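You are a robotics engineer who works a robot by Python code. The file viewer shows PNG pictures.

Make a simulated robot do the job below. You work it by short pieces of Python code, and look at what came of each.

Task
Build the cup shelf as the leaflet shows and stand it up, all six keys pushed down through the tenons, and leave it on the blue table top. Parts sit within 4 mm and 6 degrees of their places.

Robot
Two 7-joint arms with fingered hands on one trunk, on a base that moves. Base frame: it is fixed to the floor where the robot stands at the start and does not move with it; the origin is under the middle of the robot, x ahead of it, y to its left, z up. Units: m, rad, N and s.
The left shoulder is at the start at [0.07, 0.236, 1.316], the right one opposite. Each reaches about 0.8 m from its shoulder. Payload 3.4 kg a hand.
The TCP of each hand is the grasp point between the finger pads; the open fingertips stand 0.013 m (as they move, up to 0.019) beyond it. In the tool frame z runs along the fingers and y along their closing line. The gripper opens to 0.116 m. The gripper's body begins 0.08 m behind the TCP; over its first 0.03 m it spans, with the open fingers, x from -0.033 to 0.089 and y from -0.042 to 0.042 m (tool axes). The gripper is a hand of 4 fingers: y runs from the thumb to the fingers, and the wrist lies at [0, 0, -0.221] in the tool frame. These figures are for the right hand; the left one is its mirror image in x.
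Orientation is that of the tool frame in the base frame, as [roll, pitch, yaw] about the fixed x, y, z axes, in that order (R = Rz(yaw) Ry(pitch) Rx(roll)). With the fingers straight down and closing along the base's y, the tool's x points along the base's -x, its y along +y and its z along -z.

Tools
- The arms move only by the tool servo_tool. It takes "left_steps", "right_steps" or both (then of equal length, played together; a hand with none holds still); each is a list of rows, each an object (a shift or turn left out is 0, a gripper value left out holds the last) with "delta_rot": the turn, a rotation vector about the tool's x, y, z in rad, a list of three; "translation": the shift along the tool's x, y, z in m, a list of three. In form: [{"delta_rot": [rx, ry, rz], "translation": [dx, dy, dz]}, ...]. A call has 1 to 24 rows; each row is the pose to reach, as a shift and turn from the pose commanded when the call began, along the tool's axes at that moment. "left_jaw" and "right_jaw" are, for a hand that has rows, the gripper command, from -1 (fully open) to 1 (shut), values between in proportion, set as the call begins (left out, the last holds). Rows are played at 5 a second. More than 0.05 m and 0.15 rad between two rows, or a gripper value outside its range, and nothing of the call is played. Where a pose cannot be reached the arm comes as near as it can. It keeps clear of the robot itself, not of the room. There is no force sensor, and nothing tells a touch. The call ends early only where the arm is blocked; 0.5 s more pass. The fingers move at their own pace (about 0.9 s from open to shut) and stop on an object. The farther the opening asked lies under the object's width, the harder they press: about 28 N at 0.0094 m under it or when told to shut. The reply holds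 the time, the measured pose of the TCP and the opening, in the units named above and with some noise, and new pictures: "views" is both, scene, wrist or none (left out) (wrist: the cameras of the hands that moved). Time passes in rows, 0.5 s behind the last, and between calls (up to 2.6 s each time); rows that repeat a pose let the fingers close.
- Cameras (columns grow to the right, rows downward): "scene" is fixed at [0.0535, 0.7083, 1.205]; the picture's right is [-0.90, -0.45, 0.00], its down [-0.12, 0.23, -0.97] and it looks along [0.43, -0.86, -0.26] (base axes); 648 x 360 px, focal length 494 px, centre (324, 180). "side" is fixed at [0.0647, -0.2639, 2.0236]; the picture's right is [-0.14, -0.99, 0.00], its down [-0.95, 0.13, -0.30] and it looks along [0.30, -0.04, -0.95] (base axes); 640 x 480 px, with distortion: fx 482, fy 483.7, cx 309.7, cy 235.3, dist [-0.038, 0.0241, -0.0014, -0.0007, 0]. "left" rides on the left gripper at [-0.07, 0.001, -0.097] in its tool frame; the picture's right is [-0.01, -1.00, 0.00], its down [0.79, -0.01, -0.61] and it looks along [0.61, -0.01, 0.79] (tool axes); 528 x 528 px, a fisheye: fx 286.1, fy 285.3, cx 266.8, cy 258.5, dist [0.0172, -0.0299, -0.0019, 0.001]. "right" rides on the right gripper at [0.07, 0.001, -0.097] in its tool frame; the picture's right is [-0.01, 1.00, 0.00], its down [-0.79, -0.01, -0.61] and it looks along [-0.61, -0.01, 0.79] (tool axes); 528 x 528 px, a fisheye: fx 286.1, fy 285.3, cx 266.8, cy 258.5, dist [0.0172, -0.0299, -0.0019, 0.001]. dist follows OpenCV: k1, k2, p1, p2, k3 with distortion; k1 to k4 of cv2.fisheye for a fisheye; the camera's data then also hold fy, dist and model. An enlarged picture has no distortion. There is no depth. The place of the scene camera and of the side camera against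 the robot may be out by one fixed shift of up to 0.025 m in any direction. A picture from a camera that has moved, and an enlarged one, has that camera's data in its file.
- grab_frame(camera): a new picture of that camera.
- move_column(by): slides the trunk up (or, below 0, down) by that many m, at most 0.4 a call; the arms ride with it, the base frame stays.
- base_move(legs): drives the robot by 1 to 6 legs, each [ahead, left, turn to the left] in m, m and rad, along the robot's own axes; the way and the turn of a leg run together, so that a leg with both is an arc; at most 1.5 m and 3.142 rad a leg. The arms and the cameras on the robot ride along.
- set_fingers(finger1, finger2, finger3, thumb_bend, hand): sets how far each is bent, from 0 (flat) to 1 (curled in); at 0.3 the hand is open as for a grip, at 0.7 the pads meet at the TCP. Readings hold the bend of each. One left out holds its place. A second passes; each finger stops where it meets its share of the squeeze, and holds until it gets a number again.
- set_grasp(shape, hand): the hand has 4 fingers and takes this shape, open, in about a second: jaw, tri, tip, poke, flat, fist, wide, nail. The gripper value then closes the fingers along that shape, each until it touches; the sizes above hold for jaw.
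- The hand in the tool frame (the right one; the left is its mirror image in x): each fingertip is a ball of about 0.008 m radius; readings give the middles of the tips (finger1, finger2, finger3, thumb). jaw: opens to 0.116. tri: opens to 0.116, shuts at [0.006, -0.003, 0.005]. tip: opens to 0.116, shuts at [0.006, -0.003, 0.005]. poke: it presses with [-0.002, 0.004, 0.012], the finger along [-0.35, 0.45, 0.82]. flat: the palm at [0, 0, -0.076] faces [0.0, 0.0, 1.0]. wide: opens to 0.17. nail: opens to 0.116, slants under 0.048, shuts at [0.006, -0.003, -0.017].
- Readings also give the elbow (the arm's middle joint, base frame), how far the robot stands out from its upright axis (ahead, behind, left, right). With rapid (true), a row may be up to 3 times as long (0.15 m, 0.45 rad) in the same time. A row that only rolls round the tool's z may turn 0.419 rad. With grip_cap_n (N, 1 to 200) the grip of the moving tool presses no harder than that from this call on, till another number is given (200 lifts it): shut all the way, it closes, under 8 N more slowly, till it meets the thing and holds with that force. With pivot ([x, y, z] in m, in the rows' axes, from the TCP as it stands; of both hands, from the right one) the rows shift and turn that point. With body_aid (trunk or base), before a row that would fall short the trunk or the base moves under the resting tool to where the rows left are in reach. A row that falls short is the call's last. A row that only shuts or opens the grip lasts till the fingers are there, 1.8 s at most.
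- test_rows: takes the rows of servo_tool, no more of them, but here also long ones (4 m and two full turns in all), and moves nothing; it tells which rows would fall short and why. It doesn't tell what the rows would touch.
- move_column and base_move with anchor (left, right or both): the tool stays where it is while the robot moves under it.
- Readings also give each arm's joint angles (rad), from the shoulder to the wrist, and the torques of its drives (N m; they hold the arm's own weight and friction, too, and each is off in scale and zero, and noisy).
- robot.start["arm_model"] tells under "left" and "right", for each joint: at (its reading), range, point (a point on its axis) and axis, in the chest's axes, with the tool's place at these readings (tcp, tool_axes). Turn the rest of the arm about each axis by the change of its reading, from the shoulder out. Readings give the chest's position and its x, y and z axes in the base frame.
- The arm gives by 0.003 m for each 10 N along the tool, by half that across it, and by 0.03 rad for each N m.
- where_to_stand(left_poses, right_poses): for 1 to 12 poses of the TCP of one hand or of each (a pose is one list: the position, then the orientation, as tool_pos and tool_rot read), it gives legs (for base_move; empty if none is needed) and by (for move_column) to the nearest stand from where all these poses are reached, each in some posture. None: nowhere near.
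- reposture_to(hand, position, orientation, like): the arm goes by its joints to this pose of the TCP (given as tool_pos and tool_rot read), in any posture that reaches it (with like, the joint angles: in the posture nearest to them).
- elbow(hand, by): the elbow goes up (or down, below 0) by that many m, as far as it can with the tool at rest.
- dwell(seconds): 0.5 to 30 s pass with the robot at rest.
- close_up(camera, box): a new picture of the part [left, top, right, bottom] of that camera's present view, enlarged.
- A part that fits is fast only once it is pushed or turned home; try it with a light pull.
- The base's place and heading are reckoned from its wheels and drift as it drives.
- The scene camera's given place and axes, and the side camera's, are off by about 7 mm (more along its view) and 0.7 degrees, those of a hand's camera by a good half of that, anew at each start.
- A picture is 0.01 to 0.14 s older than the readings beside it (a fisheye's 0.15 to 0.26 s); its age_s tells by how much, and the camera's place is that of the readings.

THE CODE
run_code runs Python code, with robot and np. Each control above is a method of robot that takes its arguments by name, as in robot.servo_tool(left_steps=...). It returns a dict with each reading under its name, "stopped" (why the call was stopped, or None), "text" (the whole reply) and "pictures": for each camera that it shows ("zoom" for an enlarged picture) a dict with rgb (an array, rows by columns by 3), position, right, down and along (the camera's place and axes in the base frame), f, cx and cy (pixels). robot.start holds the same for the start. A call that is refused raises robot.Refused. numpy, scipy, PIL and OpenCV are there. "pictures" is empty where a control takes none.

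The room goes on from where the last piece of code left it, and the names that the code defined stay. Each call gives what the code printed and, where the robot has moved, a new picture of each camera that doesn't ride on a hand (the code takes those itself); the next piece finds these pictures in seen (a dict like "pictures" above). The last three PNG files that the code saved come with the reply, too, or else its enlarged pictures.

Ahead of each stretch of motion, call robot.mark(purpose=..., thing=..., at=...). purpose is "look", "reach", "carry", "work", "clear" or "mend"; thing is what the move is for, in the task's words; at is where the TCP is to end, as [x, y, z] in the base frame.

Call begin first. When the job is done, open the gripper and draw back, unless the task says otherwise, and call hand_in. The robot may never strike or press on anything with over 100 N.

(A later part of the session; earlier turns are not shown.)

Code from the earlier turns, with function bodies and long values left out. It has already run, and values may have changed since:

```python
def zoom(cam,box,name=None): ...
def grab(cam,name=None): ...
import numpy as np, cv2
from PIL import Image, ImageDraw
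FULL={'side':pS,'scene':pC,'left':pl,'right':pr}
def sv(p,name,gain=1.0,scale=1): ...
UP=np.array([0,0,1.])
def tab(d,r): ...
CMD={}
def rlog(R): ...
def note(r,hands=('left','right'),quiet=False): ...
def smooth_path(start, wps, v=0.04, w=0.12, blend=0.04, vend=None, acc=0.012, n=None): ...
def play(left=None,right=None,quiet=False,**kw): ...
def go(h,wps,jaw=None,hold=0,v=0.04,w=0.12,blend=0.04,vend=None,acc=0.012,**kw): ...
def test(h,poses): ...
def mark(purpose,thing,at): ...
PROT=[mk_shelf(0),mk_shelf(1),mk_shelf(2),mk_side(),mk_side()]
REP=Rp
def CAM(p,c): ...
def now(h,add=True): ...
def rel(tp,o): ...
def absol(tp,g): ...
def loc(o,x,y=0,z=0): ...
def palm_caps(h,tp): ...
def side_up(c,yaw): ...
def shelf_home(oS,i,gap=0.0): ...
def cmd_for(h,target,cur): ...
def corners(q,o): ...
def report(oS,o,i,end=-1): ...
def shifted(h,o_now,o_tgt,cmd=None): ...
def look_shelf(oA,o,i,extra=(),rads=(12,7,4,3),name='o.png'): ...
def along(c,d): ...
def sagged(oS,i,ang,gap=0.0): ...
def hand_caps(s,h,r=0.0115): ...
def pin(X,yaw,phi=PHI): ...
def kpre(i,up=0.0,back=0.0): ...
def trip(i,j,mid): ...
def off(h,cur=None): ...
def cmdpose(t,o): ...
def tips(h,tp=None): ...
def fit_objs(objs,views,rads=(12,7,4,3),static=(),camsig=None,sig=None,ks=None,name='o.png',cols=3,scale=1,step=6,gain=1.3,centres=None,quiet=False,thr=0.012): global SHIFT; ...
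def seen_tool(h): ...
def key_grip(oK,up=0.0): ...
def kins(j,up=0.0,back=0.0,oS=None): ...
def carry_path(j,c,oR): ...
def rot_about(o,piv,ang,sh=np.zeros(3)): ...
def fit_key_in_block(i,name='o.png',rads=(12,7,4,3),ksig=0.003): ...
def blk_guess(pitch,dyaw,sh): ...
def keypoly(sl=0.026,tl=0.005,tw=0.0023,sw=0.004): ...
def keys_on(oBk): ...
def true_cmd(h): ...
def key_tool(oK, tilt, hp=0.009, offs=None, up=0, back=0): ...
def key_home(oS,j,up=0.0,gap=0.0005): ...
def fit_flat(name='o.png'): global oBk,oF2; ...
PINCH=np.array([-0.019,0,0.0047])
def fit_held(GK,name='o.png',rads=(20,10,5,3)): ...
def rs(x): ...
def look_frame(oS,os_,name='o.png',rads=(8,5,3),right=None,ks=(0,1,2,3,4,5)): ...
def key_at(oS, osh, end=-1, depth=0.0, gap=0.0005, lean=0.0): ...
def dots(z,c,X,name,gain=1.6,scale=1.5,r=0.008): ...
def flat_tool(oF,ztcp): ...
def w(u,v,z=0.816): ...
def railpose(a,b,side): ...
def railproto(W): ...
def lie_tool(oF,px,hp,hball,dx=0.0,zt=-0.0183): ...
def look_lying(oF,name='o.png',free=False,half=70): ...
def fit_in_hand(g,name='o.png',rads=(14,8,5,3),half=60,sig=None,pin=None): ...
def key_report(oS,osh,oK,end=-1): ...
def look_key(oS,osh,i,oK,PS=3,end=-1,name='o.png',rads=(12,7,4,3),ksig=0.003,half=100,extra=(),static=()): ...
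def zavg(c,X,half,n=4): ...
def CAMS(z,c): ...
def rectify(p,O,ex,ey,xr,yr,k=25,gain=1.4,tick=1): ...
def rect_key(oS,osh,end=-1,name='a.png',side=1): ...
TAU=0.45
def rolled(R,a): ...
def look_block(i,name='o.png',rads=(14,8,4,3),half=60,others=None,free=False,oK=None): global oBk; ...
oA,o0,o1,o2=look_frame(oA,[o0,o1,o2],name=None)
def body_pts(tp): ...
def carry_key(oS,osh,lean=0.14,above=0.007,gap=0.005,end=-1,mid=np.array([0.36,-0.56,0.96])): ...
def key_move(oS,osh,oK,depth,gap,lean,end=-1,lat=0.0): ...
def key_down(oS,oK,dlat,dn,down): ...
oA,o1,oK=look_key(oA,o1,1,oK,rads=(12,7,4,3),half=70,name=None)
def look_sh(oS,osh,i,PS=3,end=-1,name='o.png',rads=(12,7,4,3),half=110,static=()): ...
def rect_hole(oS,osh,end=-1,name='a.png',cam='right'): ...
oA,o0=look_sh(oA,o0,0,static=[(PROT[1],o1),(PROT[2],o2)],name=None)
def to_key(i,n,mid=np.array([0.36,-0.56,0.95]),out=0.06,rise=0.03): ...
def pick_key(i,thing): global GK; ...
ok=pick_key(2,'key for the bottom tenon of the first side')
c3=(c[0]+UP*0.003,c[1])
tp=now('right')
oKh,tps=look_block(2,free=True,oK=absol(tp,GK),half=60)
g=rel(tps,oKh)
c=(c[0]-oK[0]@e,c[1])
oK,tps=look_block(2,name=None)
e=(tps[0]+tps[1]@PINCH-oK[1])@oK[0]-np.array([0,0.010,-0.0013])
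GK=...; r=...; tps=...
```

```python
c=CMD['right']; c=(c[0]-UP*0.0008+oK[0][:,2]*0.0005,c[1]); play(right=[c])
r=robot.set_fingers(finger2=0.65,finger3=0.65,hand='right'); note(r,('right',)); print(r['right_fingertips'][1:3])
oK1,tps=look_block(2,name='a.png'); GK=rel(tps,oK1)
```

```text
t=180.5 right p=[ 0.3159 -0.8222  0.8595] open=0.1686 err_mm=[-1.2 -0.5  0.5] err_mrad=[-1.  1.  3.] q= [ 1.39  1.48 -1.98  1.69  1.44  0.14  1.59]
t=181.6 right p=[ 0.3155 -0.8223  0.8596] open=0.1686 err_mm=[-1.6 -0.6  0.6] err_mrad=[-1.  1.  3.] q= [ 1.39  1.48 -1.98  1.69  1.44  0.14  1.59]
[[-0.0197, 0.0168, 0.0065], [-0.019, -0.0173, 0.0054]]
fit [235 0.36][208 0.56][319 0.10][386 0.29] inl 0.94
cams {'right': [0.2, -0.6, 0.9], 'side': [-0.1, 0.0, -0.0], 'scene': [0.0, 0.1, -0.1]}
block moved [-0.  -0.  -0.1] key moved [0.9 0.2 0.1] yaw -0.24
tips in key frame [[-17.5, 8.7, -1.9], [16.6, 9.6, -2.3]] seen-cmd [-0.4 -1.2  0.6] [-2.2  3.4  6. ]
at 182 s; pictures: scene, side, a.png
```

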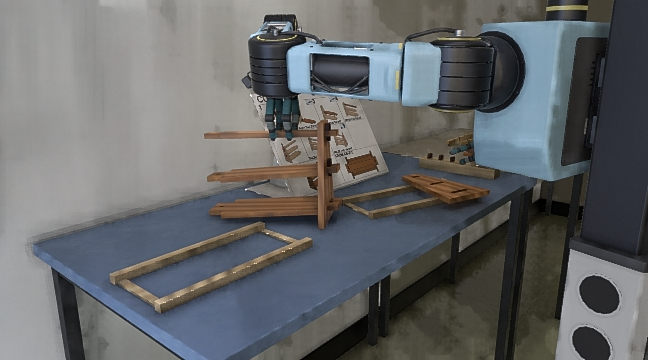

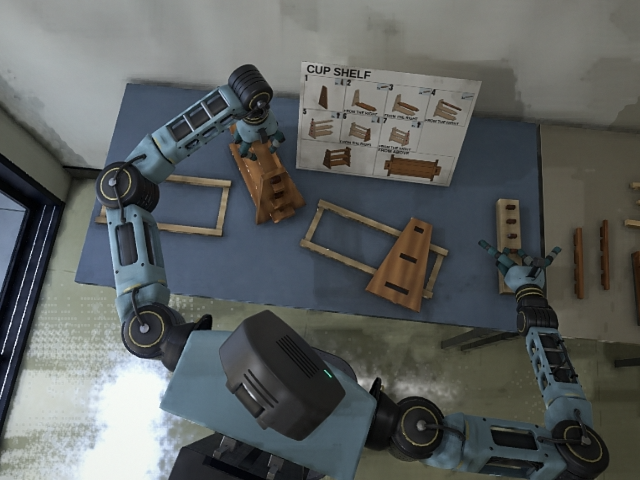

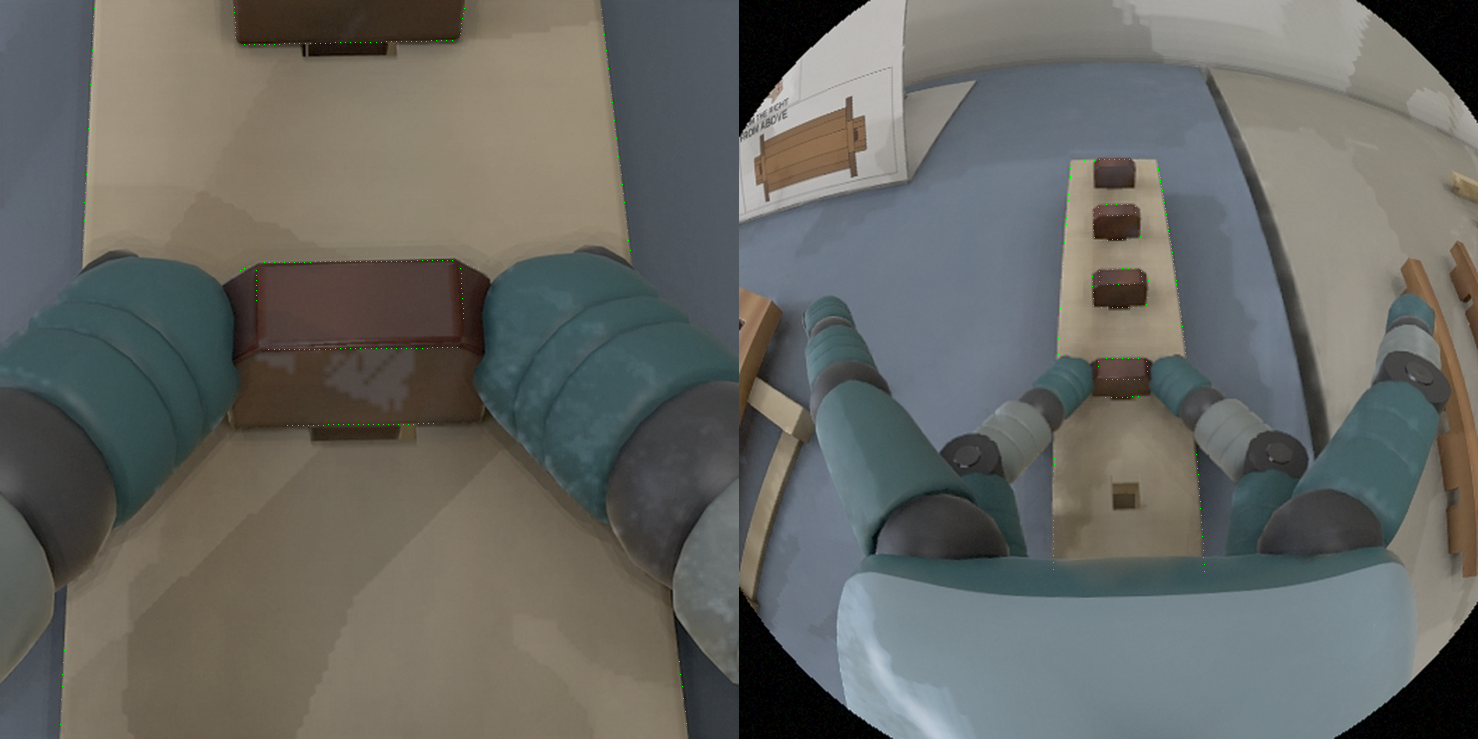

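```python
def lift_key(i,thing,bias):
    global GK
    c=CMD['right']; c3=(c[0]+UP*0.032+bias,c[1]); mark('carry',thing,c3[0])
    P=smooth_path(c,[(c[0]+UP*0.003+bias,c[1]),c3],v=0.006,acc=0.002,blend=0.001,vend=2)
    r=play(right=P); print(r['right_fingertips'][1:3])
    tp=now('right'); oKh,tps=look_block(i,free=True,oK=absol(tp,GK),half=60); g=rel(tps,oKh); print('turned',GK[0].T@rlog(g[0]@GK[0].T),'moved',GK[0].T@(g[1]-GK[1])*1000)
    GK=(g[0],0.5*(g[1]+GK[1]))
lift_key(2,'key for the bottom tenon of the first side',-oK1[0][:,2]*0.002-oK1[0][:,0]*0.0006)
oA,o0,o1,o2=look_frame(oA,[o0,o1,o2],name=None,rads=(16,10,5,3))
P,tK=carry_key(oA,o0,lean=0.16); print(len(P))
for q_ in P[-12:]:
    B=(body_pts(q_)-oA[1])@oA[0]*1000; print(np.round(B[1]),np.round(B[0]),np.round((loc(absol(q_,GK),0,-0.024)-oA[1])@oA[0]*1000), np.round(body_pts(q_)[:,2].min(),3))
r=test('right',P[:24])
```

```text
t=183.6 right p=[ 0.3145 -0.8232  0.891 ] open=0.1686 err_mm=[-0.5 -1.3 -0. ] err_mrad=[-3. -0.  4.] q= [ 1.45  1.54 -1.94  1.75  1.32  0.04  1.71]
[[-0.0197, 0.0168, 0.0065], [-0.0187, -0.0172, 0.0051]]
fit [356 0.39][187 0.61][361 0.14][430 0.33] inl 0.93
cams {'right': [1.3, 0.8, -1.7], 'side': [-0.2, -0.1, 0.0], 'scene': [-0.0, 0.0, -0.1]}
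block moved [-0.1 -0.1  0.1] key moved [ 0.9  1.  -2.1] yaw -0.224
tips in key frame [[-17.8, 8.8, -1.9], [16.2, 10.7, -1.8]] seen-cmd [ 0.6 -1.3 -1. ] [-4.5  2.9  1.5]
turned [ 0.0177  0.0202 -0.0178] moved [ 0.1531 -0.4441 -0.4788]
fit [230 0.22][204 0.67][324 0.25][410 0.22][396 0.24][747 0.37][331 0.19][314 0.19][202 0.23] inl 0.92
cams {'left': [0.5, 0.8, 0.6], 'scene': [-0.1, 0.1, -0.1], 'side': [-0.0, -0.2, 0.0]}
obj 0 moved [ 2.1 -1.7  4.1 -0.8  0.3 -0.3] sd [1.  1.  1.2 0.3 0.3 0.3]
obj 1 moved [-2.2  3.4  0.3 -0.5  0.3 -0.7] sd [1.3 1.1 1.5 0.3 0.3 0.3]
obj 2 moved [-1.9  4.6 -6.5 -1.3 -0.7 -0.7] sd [1.4 1.  1.6 0.3 0.3 0.3]
obj 3 moved [ 2.5  1.5 -2.9  0.1 -0.2 -0.3] sd [3.2 1.3 1.3 0.3 0.3 0.3]
tenon tip: out/left/up mm [0.56 0.82 1.92]  roll/pitch/yaw mrad [-2.6 56.7 -1.2]
tenon tip: out/left/up mm [0.46 0.81 2.51]  roll/pitch/yaw mrad [-3.6 71.9 -1.6]
tenon tip: out/left/up mm [ 0.14 -0.57  0.17]  roll/pitch/yaw mrad [11.1  7.4  1.3]
side foot [-10.1  -2.6  -0.3] tilt [-11.3  44.5  -1.9]
20
[ 163. -111.  195.] [ 158. -290.  238.] [  86. -201.  207.] 0.927
[157. -73. 176.] [ 152. -254.  212.] [  80. -163.  184.] 0.921
[151. -36. 157.] [ 146. -218.  186.] [  74. -126.  161.] 0.913
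[145.  -2. 141.] [ 140. -185.  162.] [ 68. -93. 140.] 0.906
[139.  28. 126.] [ 135. -156.  141.] [ 63. -63. 121.] 0.9
[134.  54. 112.] [ 130. -130.  122.] [ 58. -37. 105.] 0.895
[130.  74.  97.] [ 126. -110.  103.] [ 54. -17.  87.] 0.89
[127.  85.  77.] [ 124. -100.   82.] [51. -6. 66.] 0.886
[125.  88.  59.] [122. -96.  63.] [49. -3. 48.] 0.883
[124.  90.  44.] [120. -95.  48.] [48. -1. 33.] 0.882
[123.  91.  34.] [120. -93.  38.] [47.  0. 22.] 0.88
[123.  92.  27.] [119. -93.  31.] [47.  1. 16.] 0.879
every row is in reach
right fingertips at the last pose, as now bent (base frame): [[0.522, -0.35, 0.921], [0.508, -0.276, 0.88], [0.499, -0.243, 0.881], [0.478, -0.171, 0.923]]
at 184 s; pictures: scene, side, o.png
```

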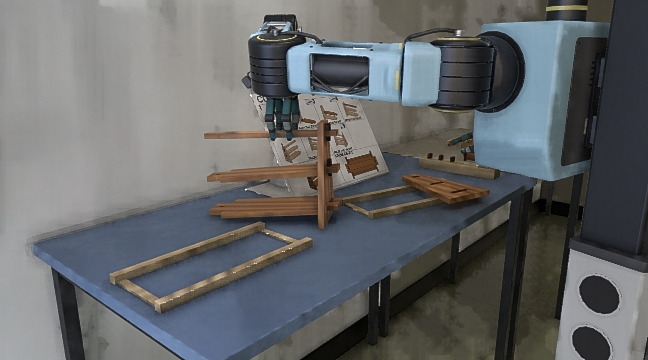

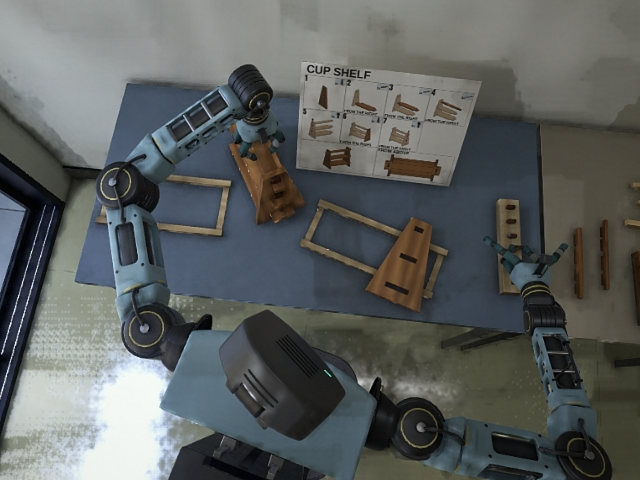

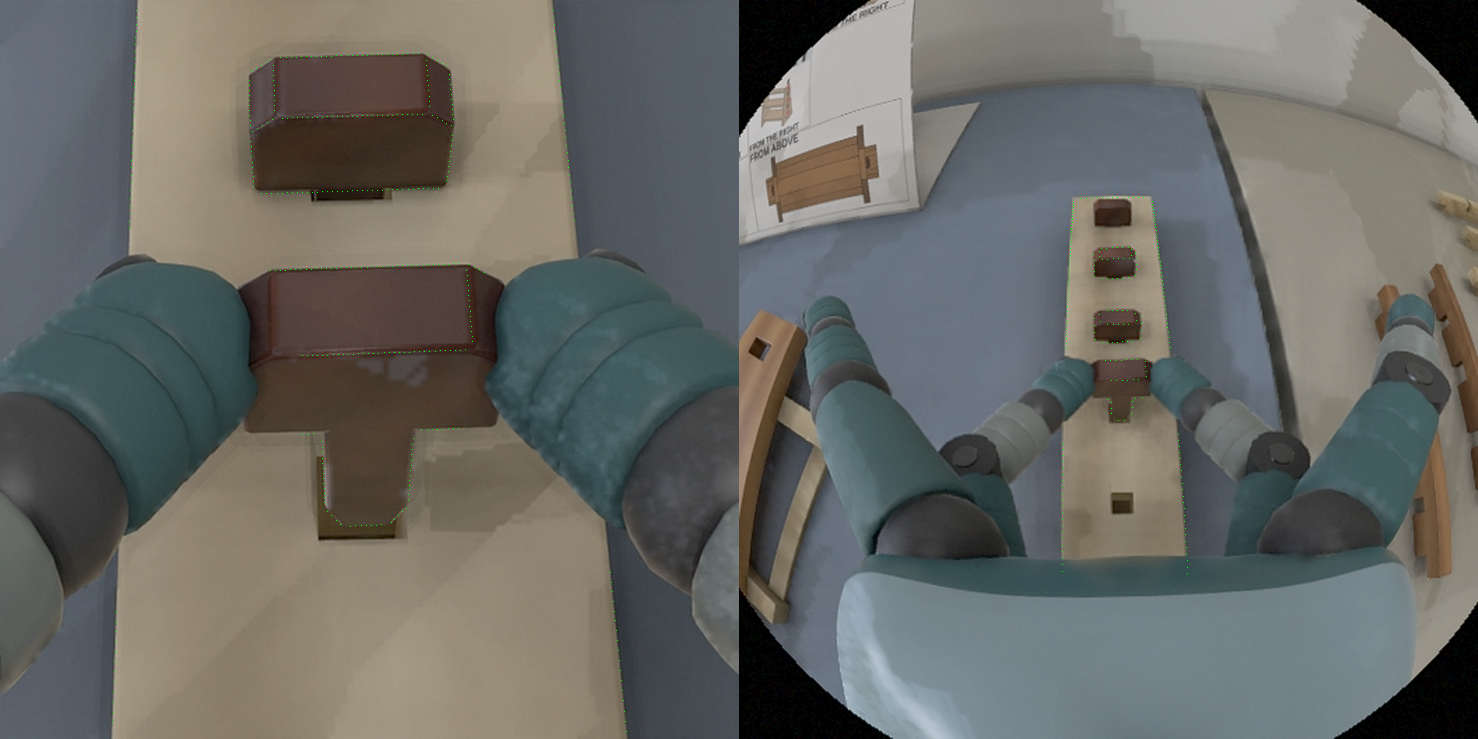

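```python
mark('carry','key for the bottom tenon of the first side',tK[0])
r=play(right=P+[P[-1]]); print(r['right_fingertips'],r['right_elbow'])
tp=now('right'); oK=absol(tp,GK)
oA,o0,oK=look_key(oA,o0,0,oK,rads=(20,12,7,4,3),half=70,static=[(PROT[1],o1),(PROT[2],o2)]); rect_key(oA,o0)
Image.open('o.png').save('o.png')
```

```text
t=189.9 right p=[ 0.5035 -0.2594  0.9013] open=0.1686 err_mm=[-0.2 -0.5  1. ] err_mrad=[-3.  0.  3.] q= [ 0.7   0.27 -1.36  1.89 -0.22 -0.84  2.6 ]
[[0.0188, 0.0922, -0.0107], [-0.0197, 0.0168, 0.0065], [-0.0189, -0.0162, 0.0053], [0.0192, -0.0924, -0.0117]] [0.1051, -0.547, 0.9432]
fit [451 0.43][642 0.39][341 0.41][469 0.38][980 0.41][958 0.32] inl 0.91
cams {'right': [-1.2, -0.9, -1.5], 'scene': [-0.5, -0.3, -0.1], 'side': [-0.6, -0.5, -0.3]}
tip: lateral -1.14 above 6.31 gap 5.22 | lean 0.156 yaw -0.010 roll 0.013 | hole outer wall 9.33
tips vs side (h,lat,face) [[118.6, -94.1, 24.2], [78.0, -18.3, 16.0], [79.6, 14.7, 16.1], [122.0, 90.4, 20.3]]
tips in key frame [[-92.8, 51.2, -2.7], [-17.4, 8.9, -1.7], [15.6, 10.1, -1.9], [91.8, 51.7, -0.4]]
at 190 s; pictures: scene, side, t2.png, a.png, o.png
```

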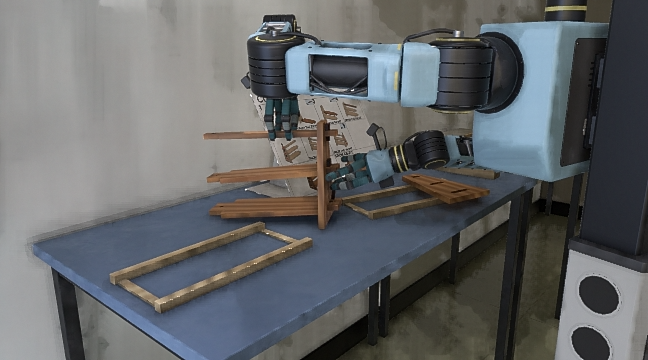

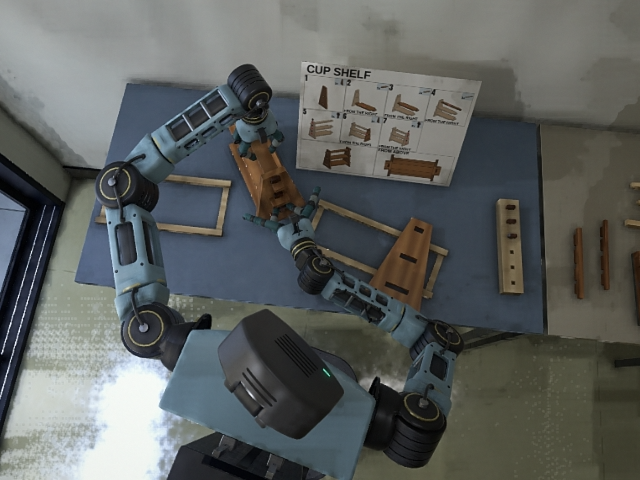

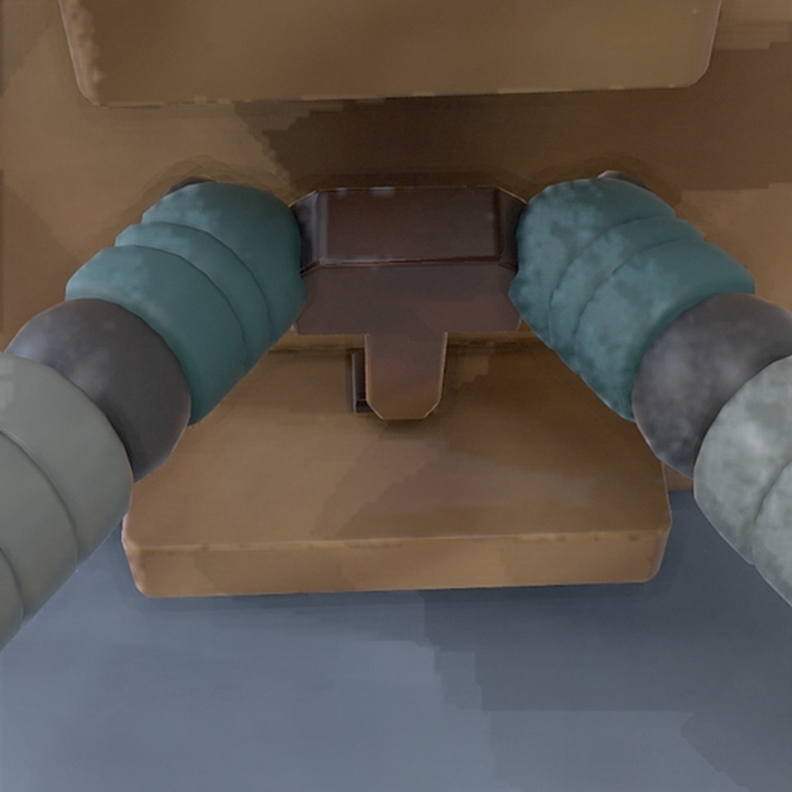

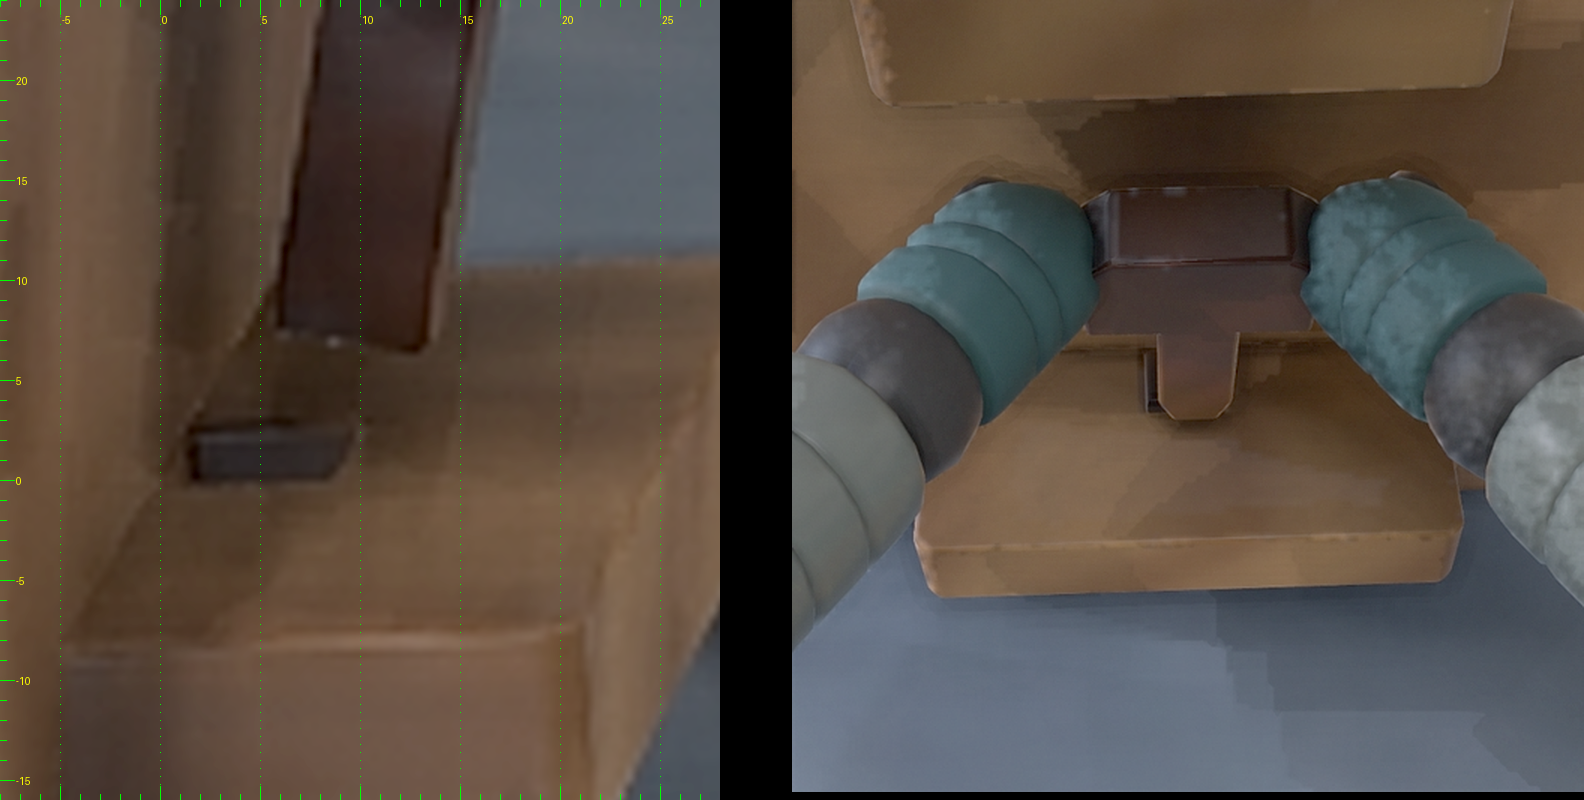

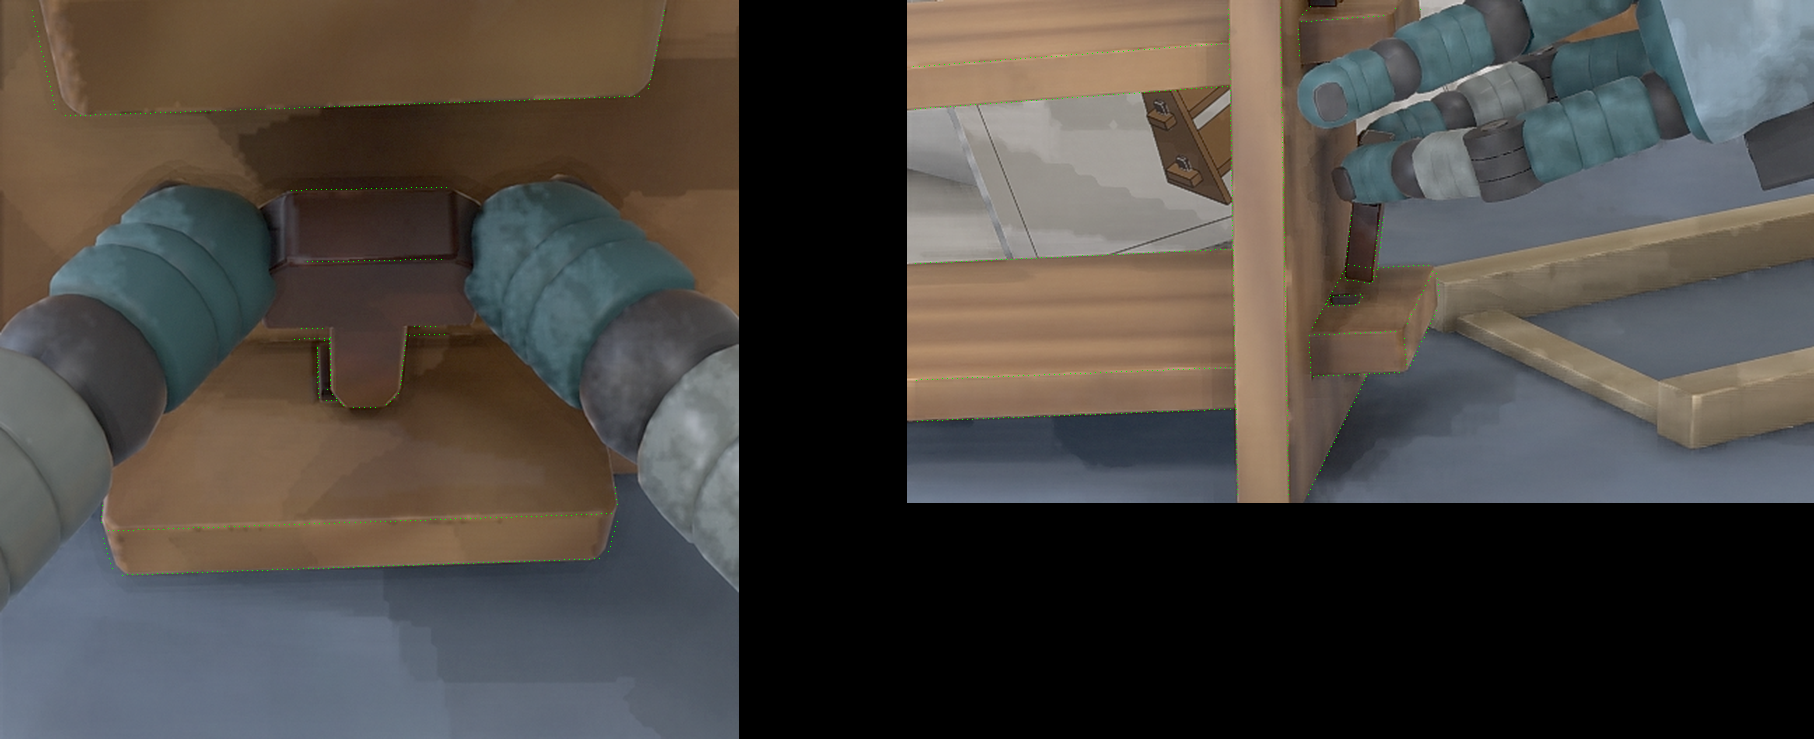

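```python
c=CMD['right']; c1,kt=key_move(oA,o0,oK,-0.002,-0.0003,0.168,lat=0.0003); mark('work','key for the bottom tenon of the first side',c1[0])
r=go('right',[c1],v=0.004,acc=0.002,w=0.02,hold=1)
oA,o0,oK=look_key(oA,o0,0,kt,rads=(12,7,4,3),half=70,name=None); rect_key(oA,o0)
```

```text
t=190.9 right p=[ 0.5085 -0.2562  0.8952] open=0.1686 err_mm=[ 0.9 -0.6 -0.4] err_mrad=[2. 3. 1.] q= [ 0.68  0.26 -1.37  1.86 -0.24 -0.81  2.61]
fit [371 0.34][513 0.31][293 0.31][221 0.43][632 0.39][599 0.21] inl 0.91
cams {'right': [-0.4, -0.8, 0.5], 'scene': [-0.0, 0.1, -0.0], 'side': [0.0, -0.0, -0.0]}
tip: lateral 0.45 above 1.12 gap -0.43 | lean 0.160 yaw -0.003 roll 0.004 | hole outer wall 9.02
tips vs side (h,lat,face) [[115.8, -92.5, 19.9], [74.7, -16.9, 11.8], [76.0, 16.1, 12.1], [117.6, 92.1, 17.5]]
tips in key frame [[-92.8, 53.3, -4.1], [-17.5, 11.1, -2.8], [15.5, 12.3, -3.1], [91.8, 53.9, -2.0]]
at 191 s; pictures: scene, side, t1.png, t2.png, a.png
```

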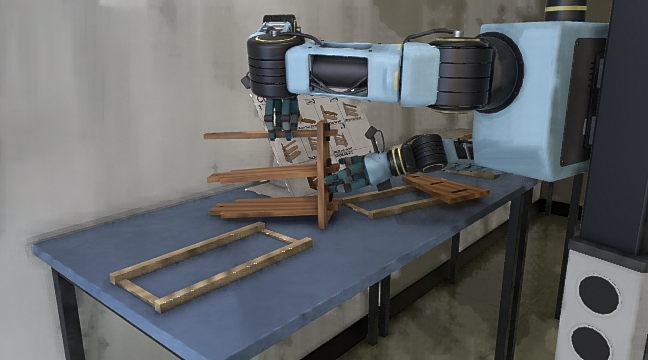

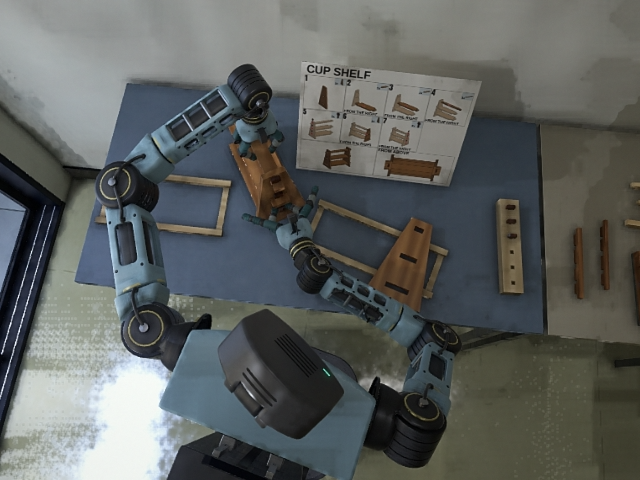

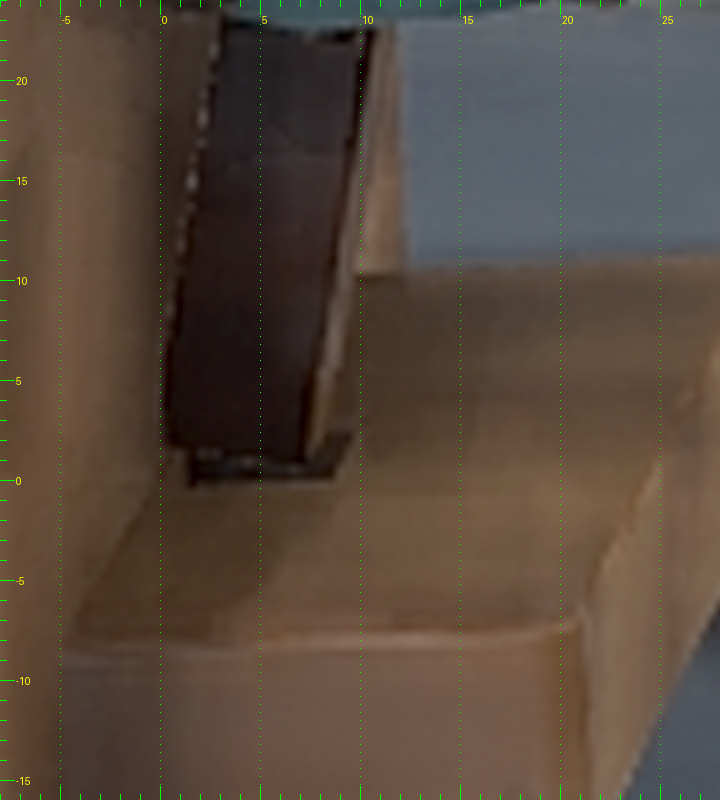

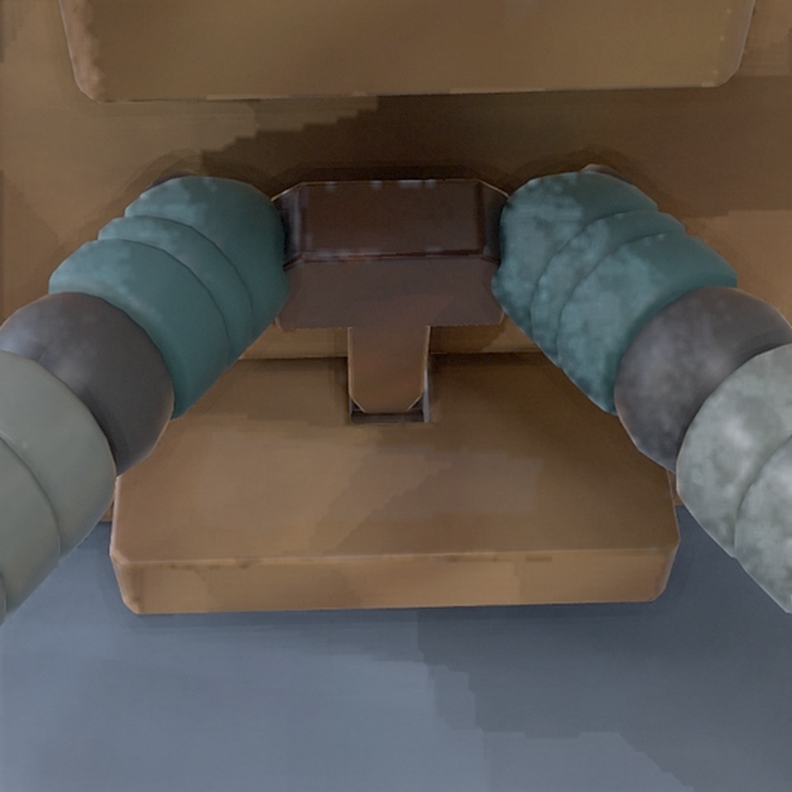

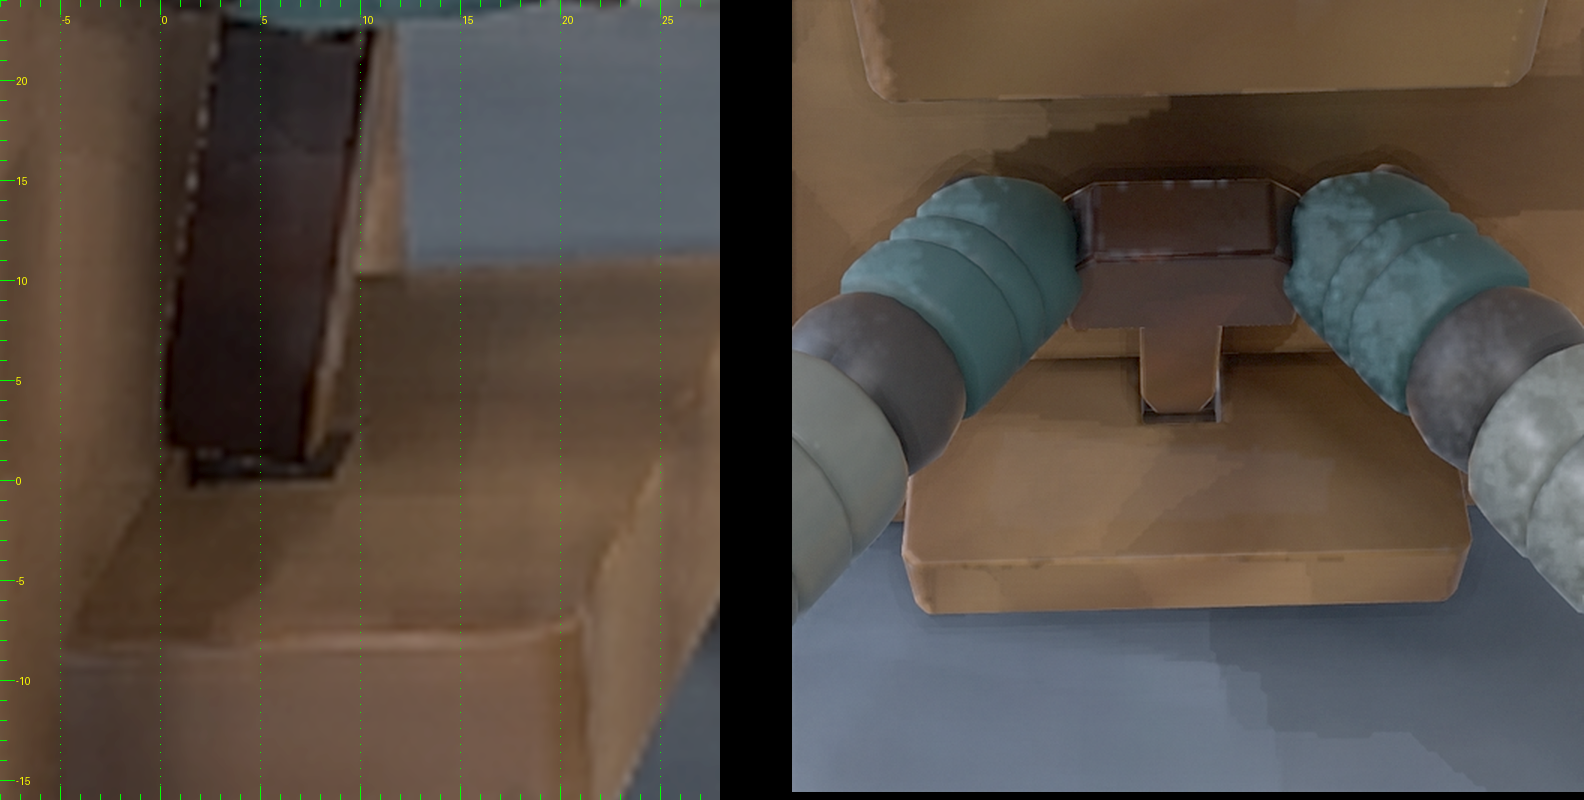

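```python
mark('work','key for the bottom tenon of the first side',CMD['right'][0]-UP*0.0065)
oK=key_down(oA,oK,-0.0003,0.0,0.0063)
oA,o0,oK=look_key(oA,o0,0,oK,rads=(12,7,4,3),half=70,name=None); e,rr=key_report(oA,o0,oK); rect_key(oA,o0,name='b.png')
if e[1]<-0.0035 and abs(rr[0]+0.16)<0.05:
    r=robot.set_fingers(finger2=0.565,finger3=0.565,hand='right'); note(r,('right',))
    now('right'); rect_key(oA,o0)
    Image.open('b.png').save('b.png')
```

```text
t=192.2 right p=[ 0.5082 -0.2562  0.8888] open=0.1686 err_mm=[ 0.8 -0.2 -0.5] err_mrad=[2. 3. 2.] q= [ 0.63  0.25 -1.33  1.84 -0.26 -0.78  2.56]
[[-0.0197, 0.0168, 0.0065], [-0.0189, -0.0162, 0.0053]]
fit [332 0.72][488 0.28][297 0.30][224 0.40][650 0.34][582 0.22] inl 0.92
cams {'right': [-0.5, -0.6, 1.0], 'scene': [-0.0, 0.1, -0.1], 'side': [0.1, -0.1, -0.1]}
tip: lateral 0.35 above -5.64 gap -0.33 | lean 0.131 yaw 0.012 roll 0.005 | hole outer wall 9.00
tips vs side (h,lat,face) [[108.8, -92.5, 18.7], [67.7, -17.0, 10.4], [69.0, 16.0, 10.8], [110.6, 92.0, 16.1]]
tips in key frame [[-92.7, 52.9, -6.4], [-17.5, 10.5, -2.7], [15.6, 11.6, -2.5], [91.9, 53.1, -1.5]]
tip: lateral 0.35 above -5.64 gap -0.33 | lean 0.131 yaw 0.012 roll 0.005 | hole outer wall 9.00
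t=193.1 right p=[ 0.5082 -0.2559  0.8887] open=0.1686 err_mm=[ 0.8  0.1 -0.6] err_mrad=[2. 3. 2.] q= [ 0.63  0.25 -1.33  1.84 -0.26 -0.78  2.56]
at 193 s; pictures: scene, side, t2.png, a.png, b.png
```

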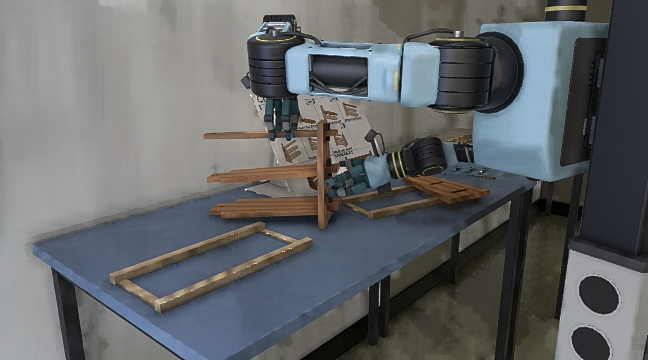

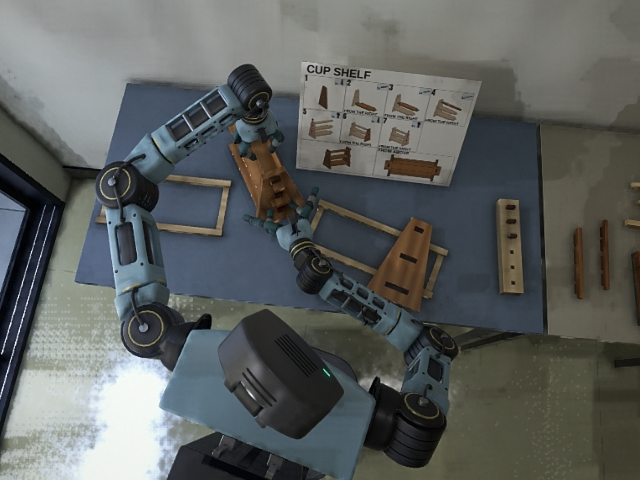

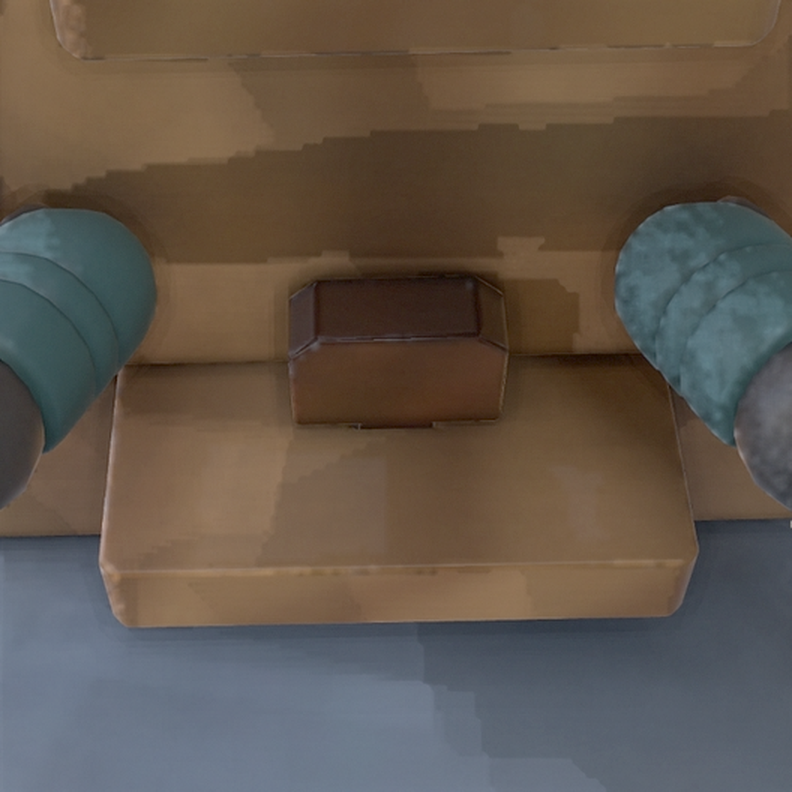

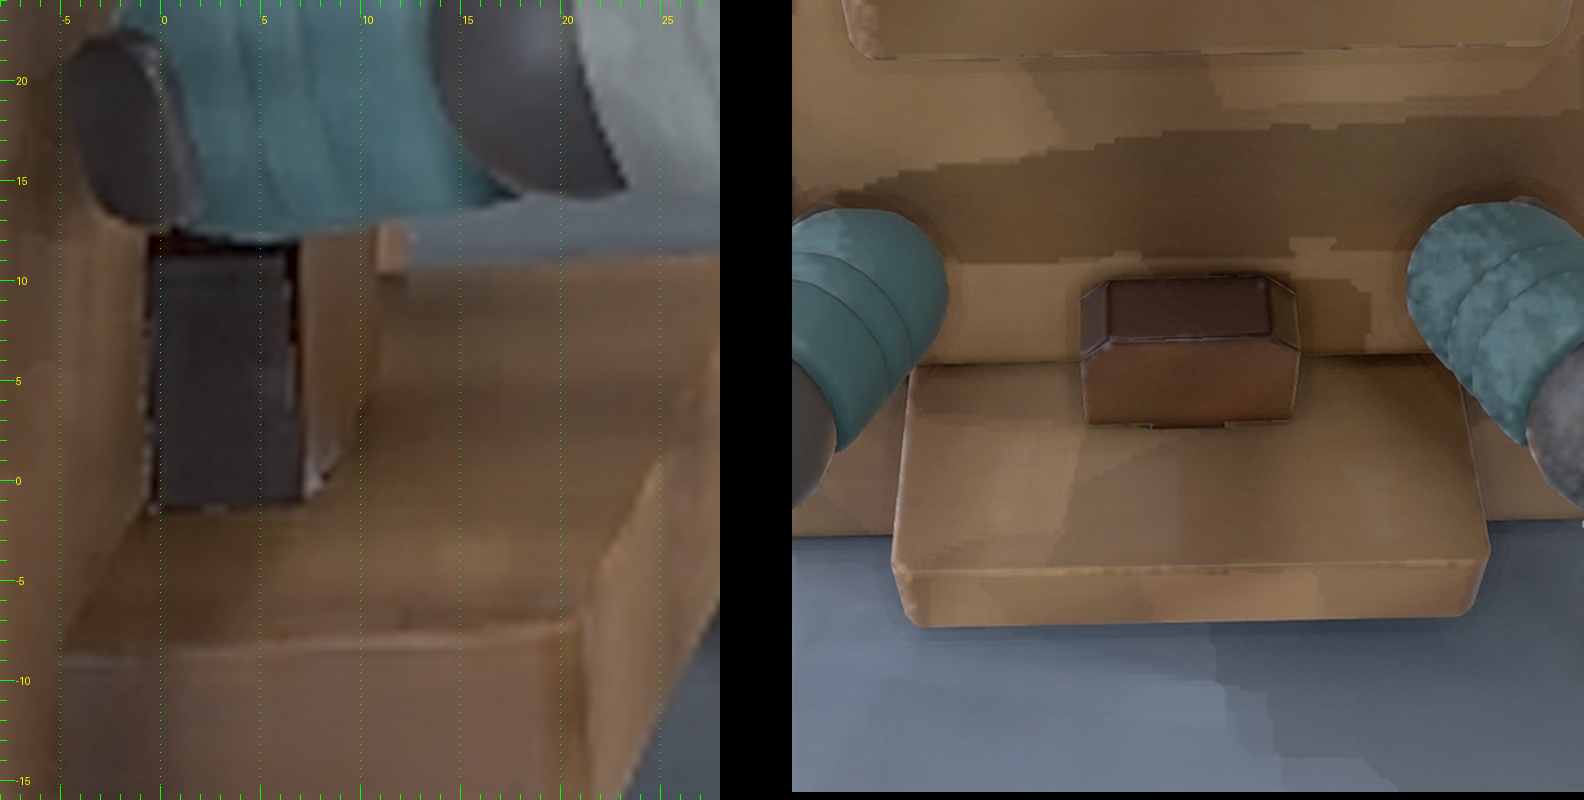

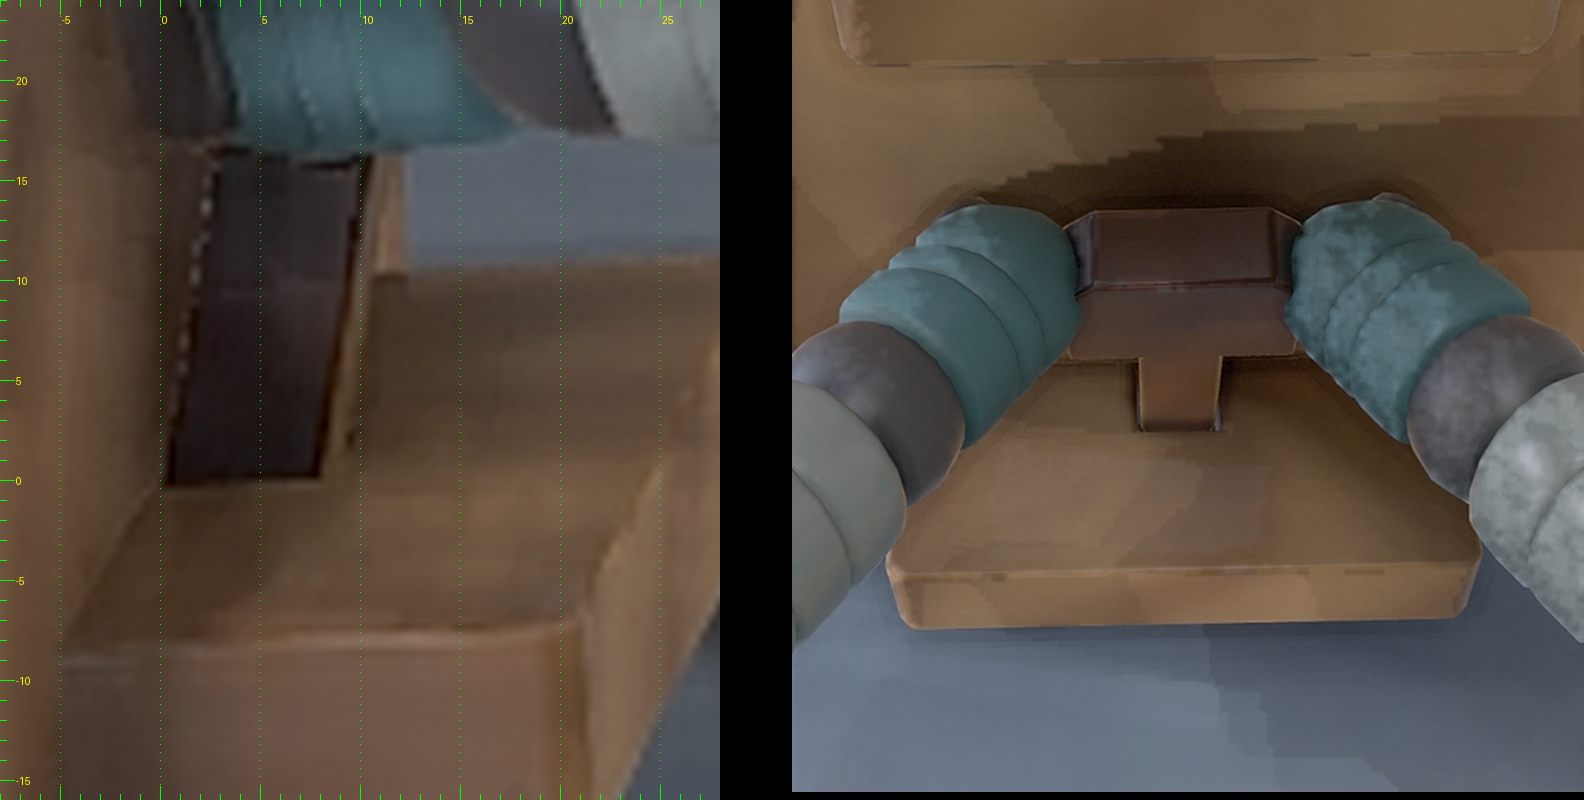

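```python
oA,o0,o1,o2=look_frame(oA,[o0,o1,o2],name='o.png',rads=(16,10,5,3))
tl=seen_tool('left'); print('left tips in top shelf frame',np.round((tips('left',tl)-o2[1])@o2[0]*1000,1).tolist()); GL=rel(tl,o2); print(GL)
for nm in ('G2','G1','G0','GA'):
    try: print(nm,globals()[nm])
    except Exception as e: print(e)
print('pitch of shelves (far end up)',[round(float(o[0][2,0]),4) for o in (o0,o1,o2)],'left cmd',CMD['left'],tl)
print(tab(0.22,0.42),tab(0,0),tab(0,1),tab(0.5,0))
FULL['side']=grab('side'); ps_=CAM(FULL['side'],'side')
zs=zoom('side',[60,40,460,340]); sv(zs,'s.png',1.3,2)
```

```text
fit [258 0.29][208 0.60][324 0.25][368 0.27][351 0.27][668 0.37][335 0.19][315 0.18][206 0.21] inl 0.92
cams {'left': [0.0, -0.1, 0.9], 'scene': [-0.1, 0.1, -0.1], 'side': [0.1, -0.1, -0.0]}
obj 0 moved [ 0.2  0.7 -1.  -0.1 -0.1 -0.2] sd [1.1 1.  1.5 0.3 0.3 0.3]
obj 1 moved [-1.3  0.2 -3.4 -0.   0.  -0. ] sd [1.3 1.1 1.9 0.3 0.3 0.3]
obj 2 moved [-2.   6.3  2.5  0.4  0.5 -0.8] sd [1.4 1.1 1.6 0.3 0.3 0.3]
obj 3 moved [-1.2  2.2  5.4  0.9  1.4 -0.4] sd [3.2 1.3 1.3 0.3 0.3 0.3]
tenon tip: out/left/up mm [0.63 1.   1.73]  roll/pitch/yaw mrad [-0.9 49.7 -2.5]
tenon tip: out/left/up mm [0.53 0.78 2.52]  roll/pitch/yaw mrad [-2.4 71.3  0.2]
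tenon tip: out/left/up mm [ 0.26 -0.45  0.05]  roll/pitch/yaw mrad [11.9  2.7  5.9]
side foot [-10.3  -2.8  -0.3] tilt [-14.7  50.9  -1.1]
left tips in top shelf frame [[-12.4, 21.3, -1.3], [-51.4, 21.8, -2.1], [-50.8, -21.1, -2.9], [-13.5, -21.5, -1.4]]
(array([[-0.9992, -0.0033, -0.0402],
       [-0.0037,  1.    ,  0.0085],
       [ 0.0401,  0.0086, -0.9992]]), array([-0.0317,  0.0004,  0.0035]))
G2 (array([[-1.    , -0.0047, -0.0012],
       [-0.0048,  0.9999,  0.0127],
       [ 0.0012,  0.0127, -0.9999]]), array([-0.0323,  0.0007,  0.0019]))
G1 (array([[-1.    ,  0.0096, -0.0026],
       [ 0.0096,  0.9999,  0.0049],
       [ 0.0026,  0.0048, -1.    ]]), array([-0.0282,  0.0016,  0.0033]))
G0 (array([[-1.    ,  0.0008,  0.0006],
       [ 0.0008,  1.    , -0.0008],
       [-0.0006, -0.0008, -1.    ]]), array([-0.0282,  0.0007,  0.0027]))
GA (array([[ 1.    ,  0.0034,  0.0033],
       [ 0.0034, -1.    ,  0.0043],
       [ 0.0033, -0.0043, -1.    ]]), array([-0.1313, -0.0002,  0.0039]))
pitch of shelves (far end up) [-0.1025, -0.124, -0.0557] left cmd (array([ 0.6179, -0.2282,  0.9971]), array([[-0.9619, -0.2727, -0.0183],
       [-0.273 ,  0.9619,  0.0173],
       [ 0.0128,  0.0217, -0.9997]])) (array([ 0.6189, -0.2269,  0.9968]), array([[-0.9616, -0.2738, -0.0205],
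       [-0.2742,  0.9616,  0.0153],
       [ 0.0155,  0.0203, -0.9997]]))
[ 0.5199 -0.1627  0.    ] [0.412 0.299 0.   ] [ 0.1617 -0.6692  0.    ] [0.8961 0.1738 0.    ]
at 193 s; pictures: o.png, s.png
```

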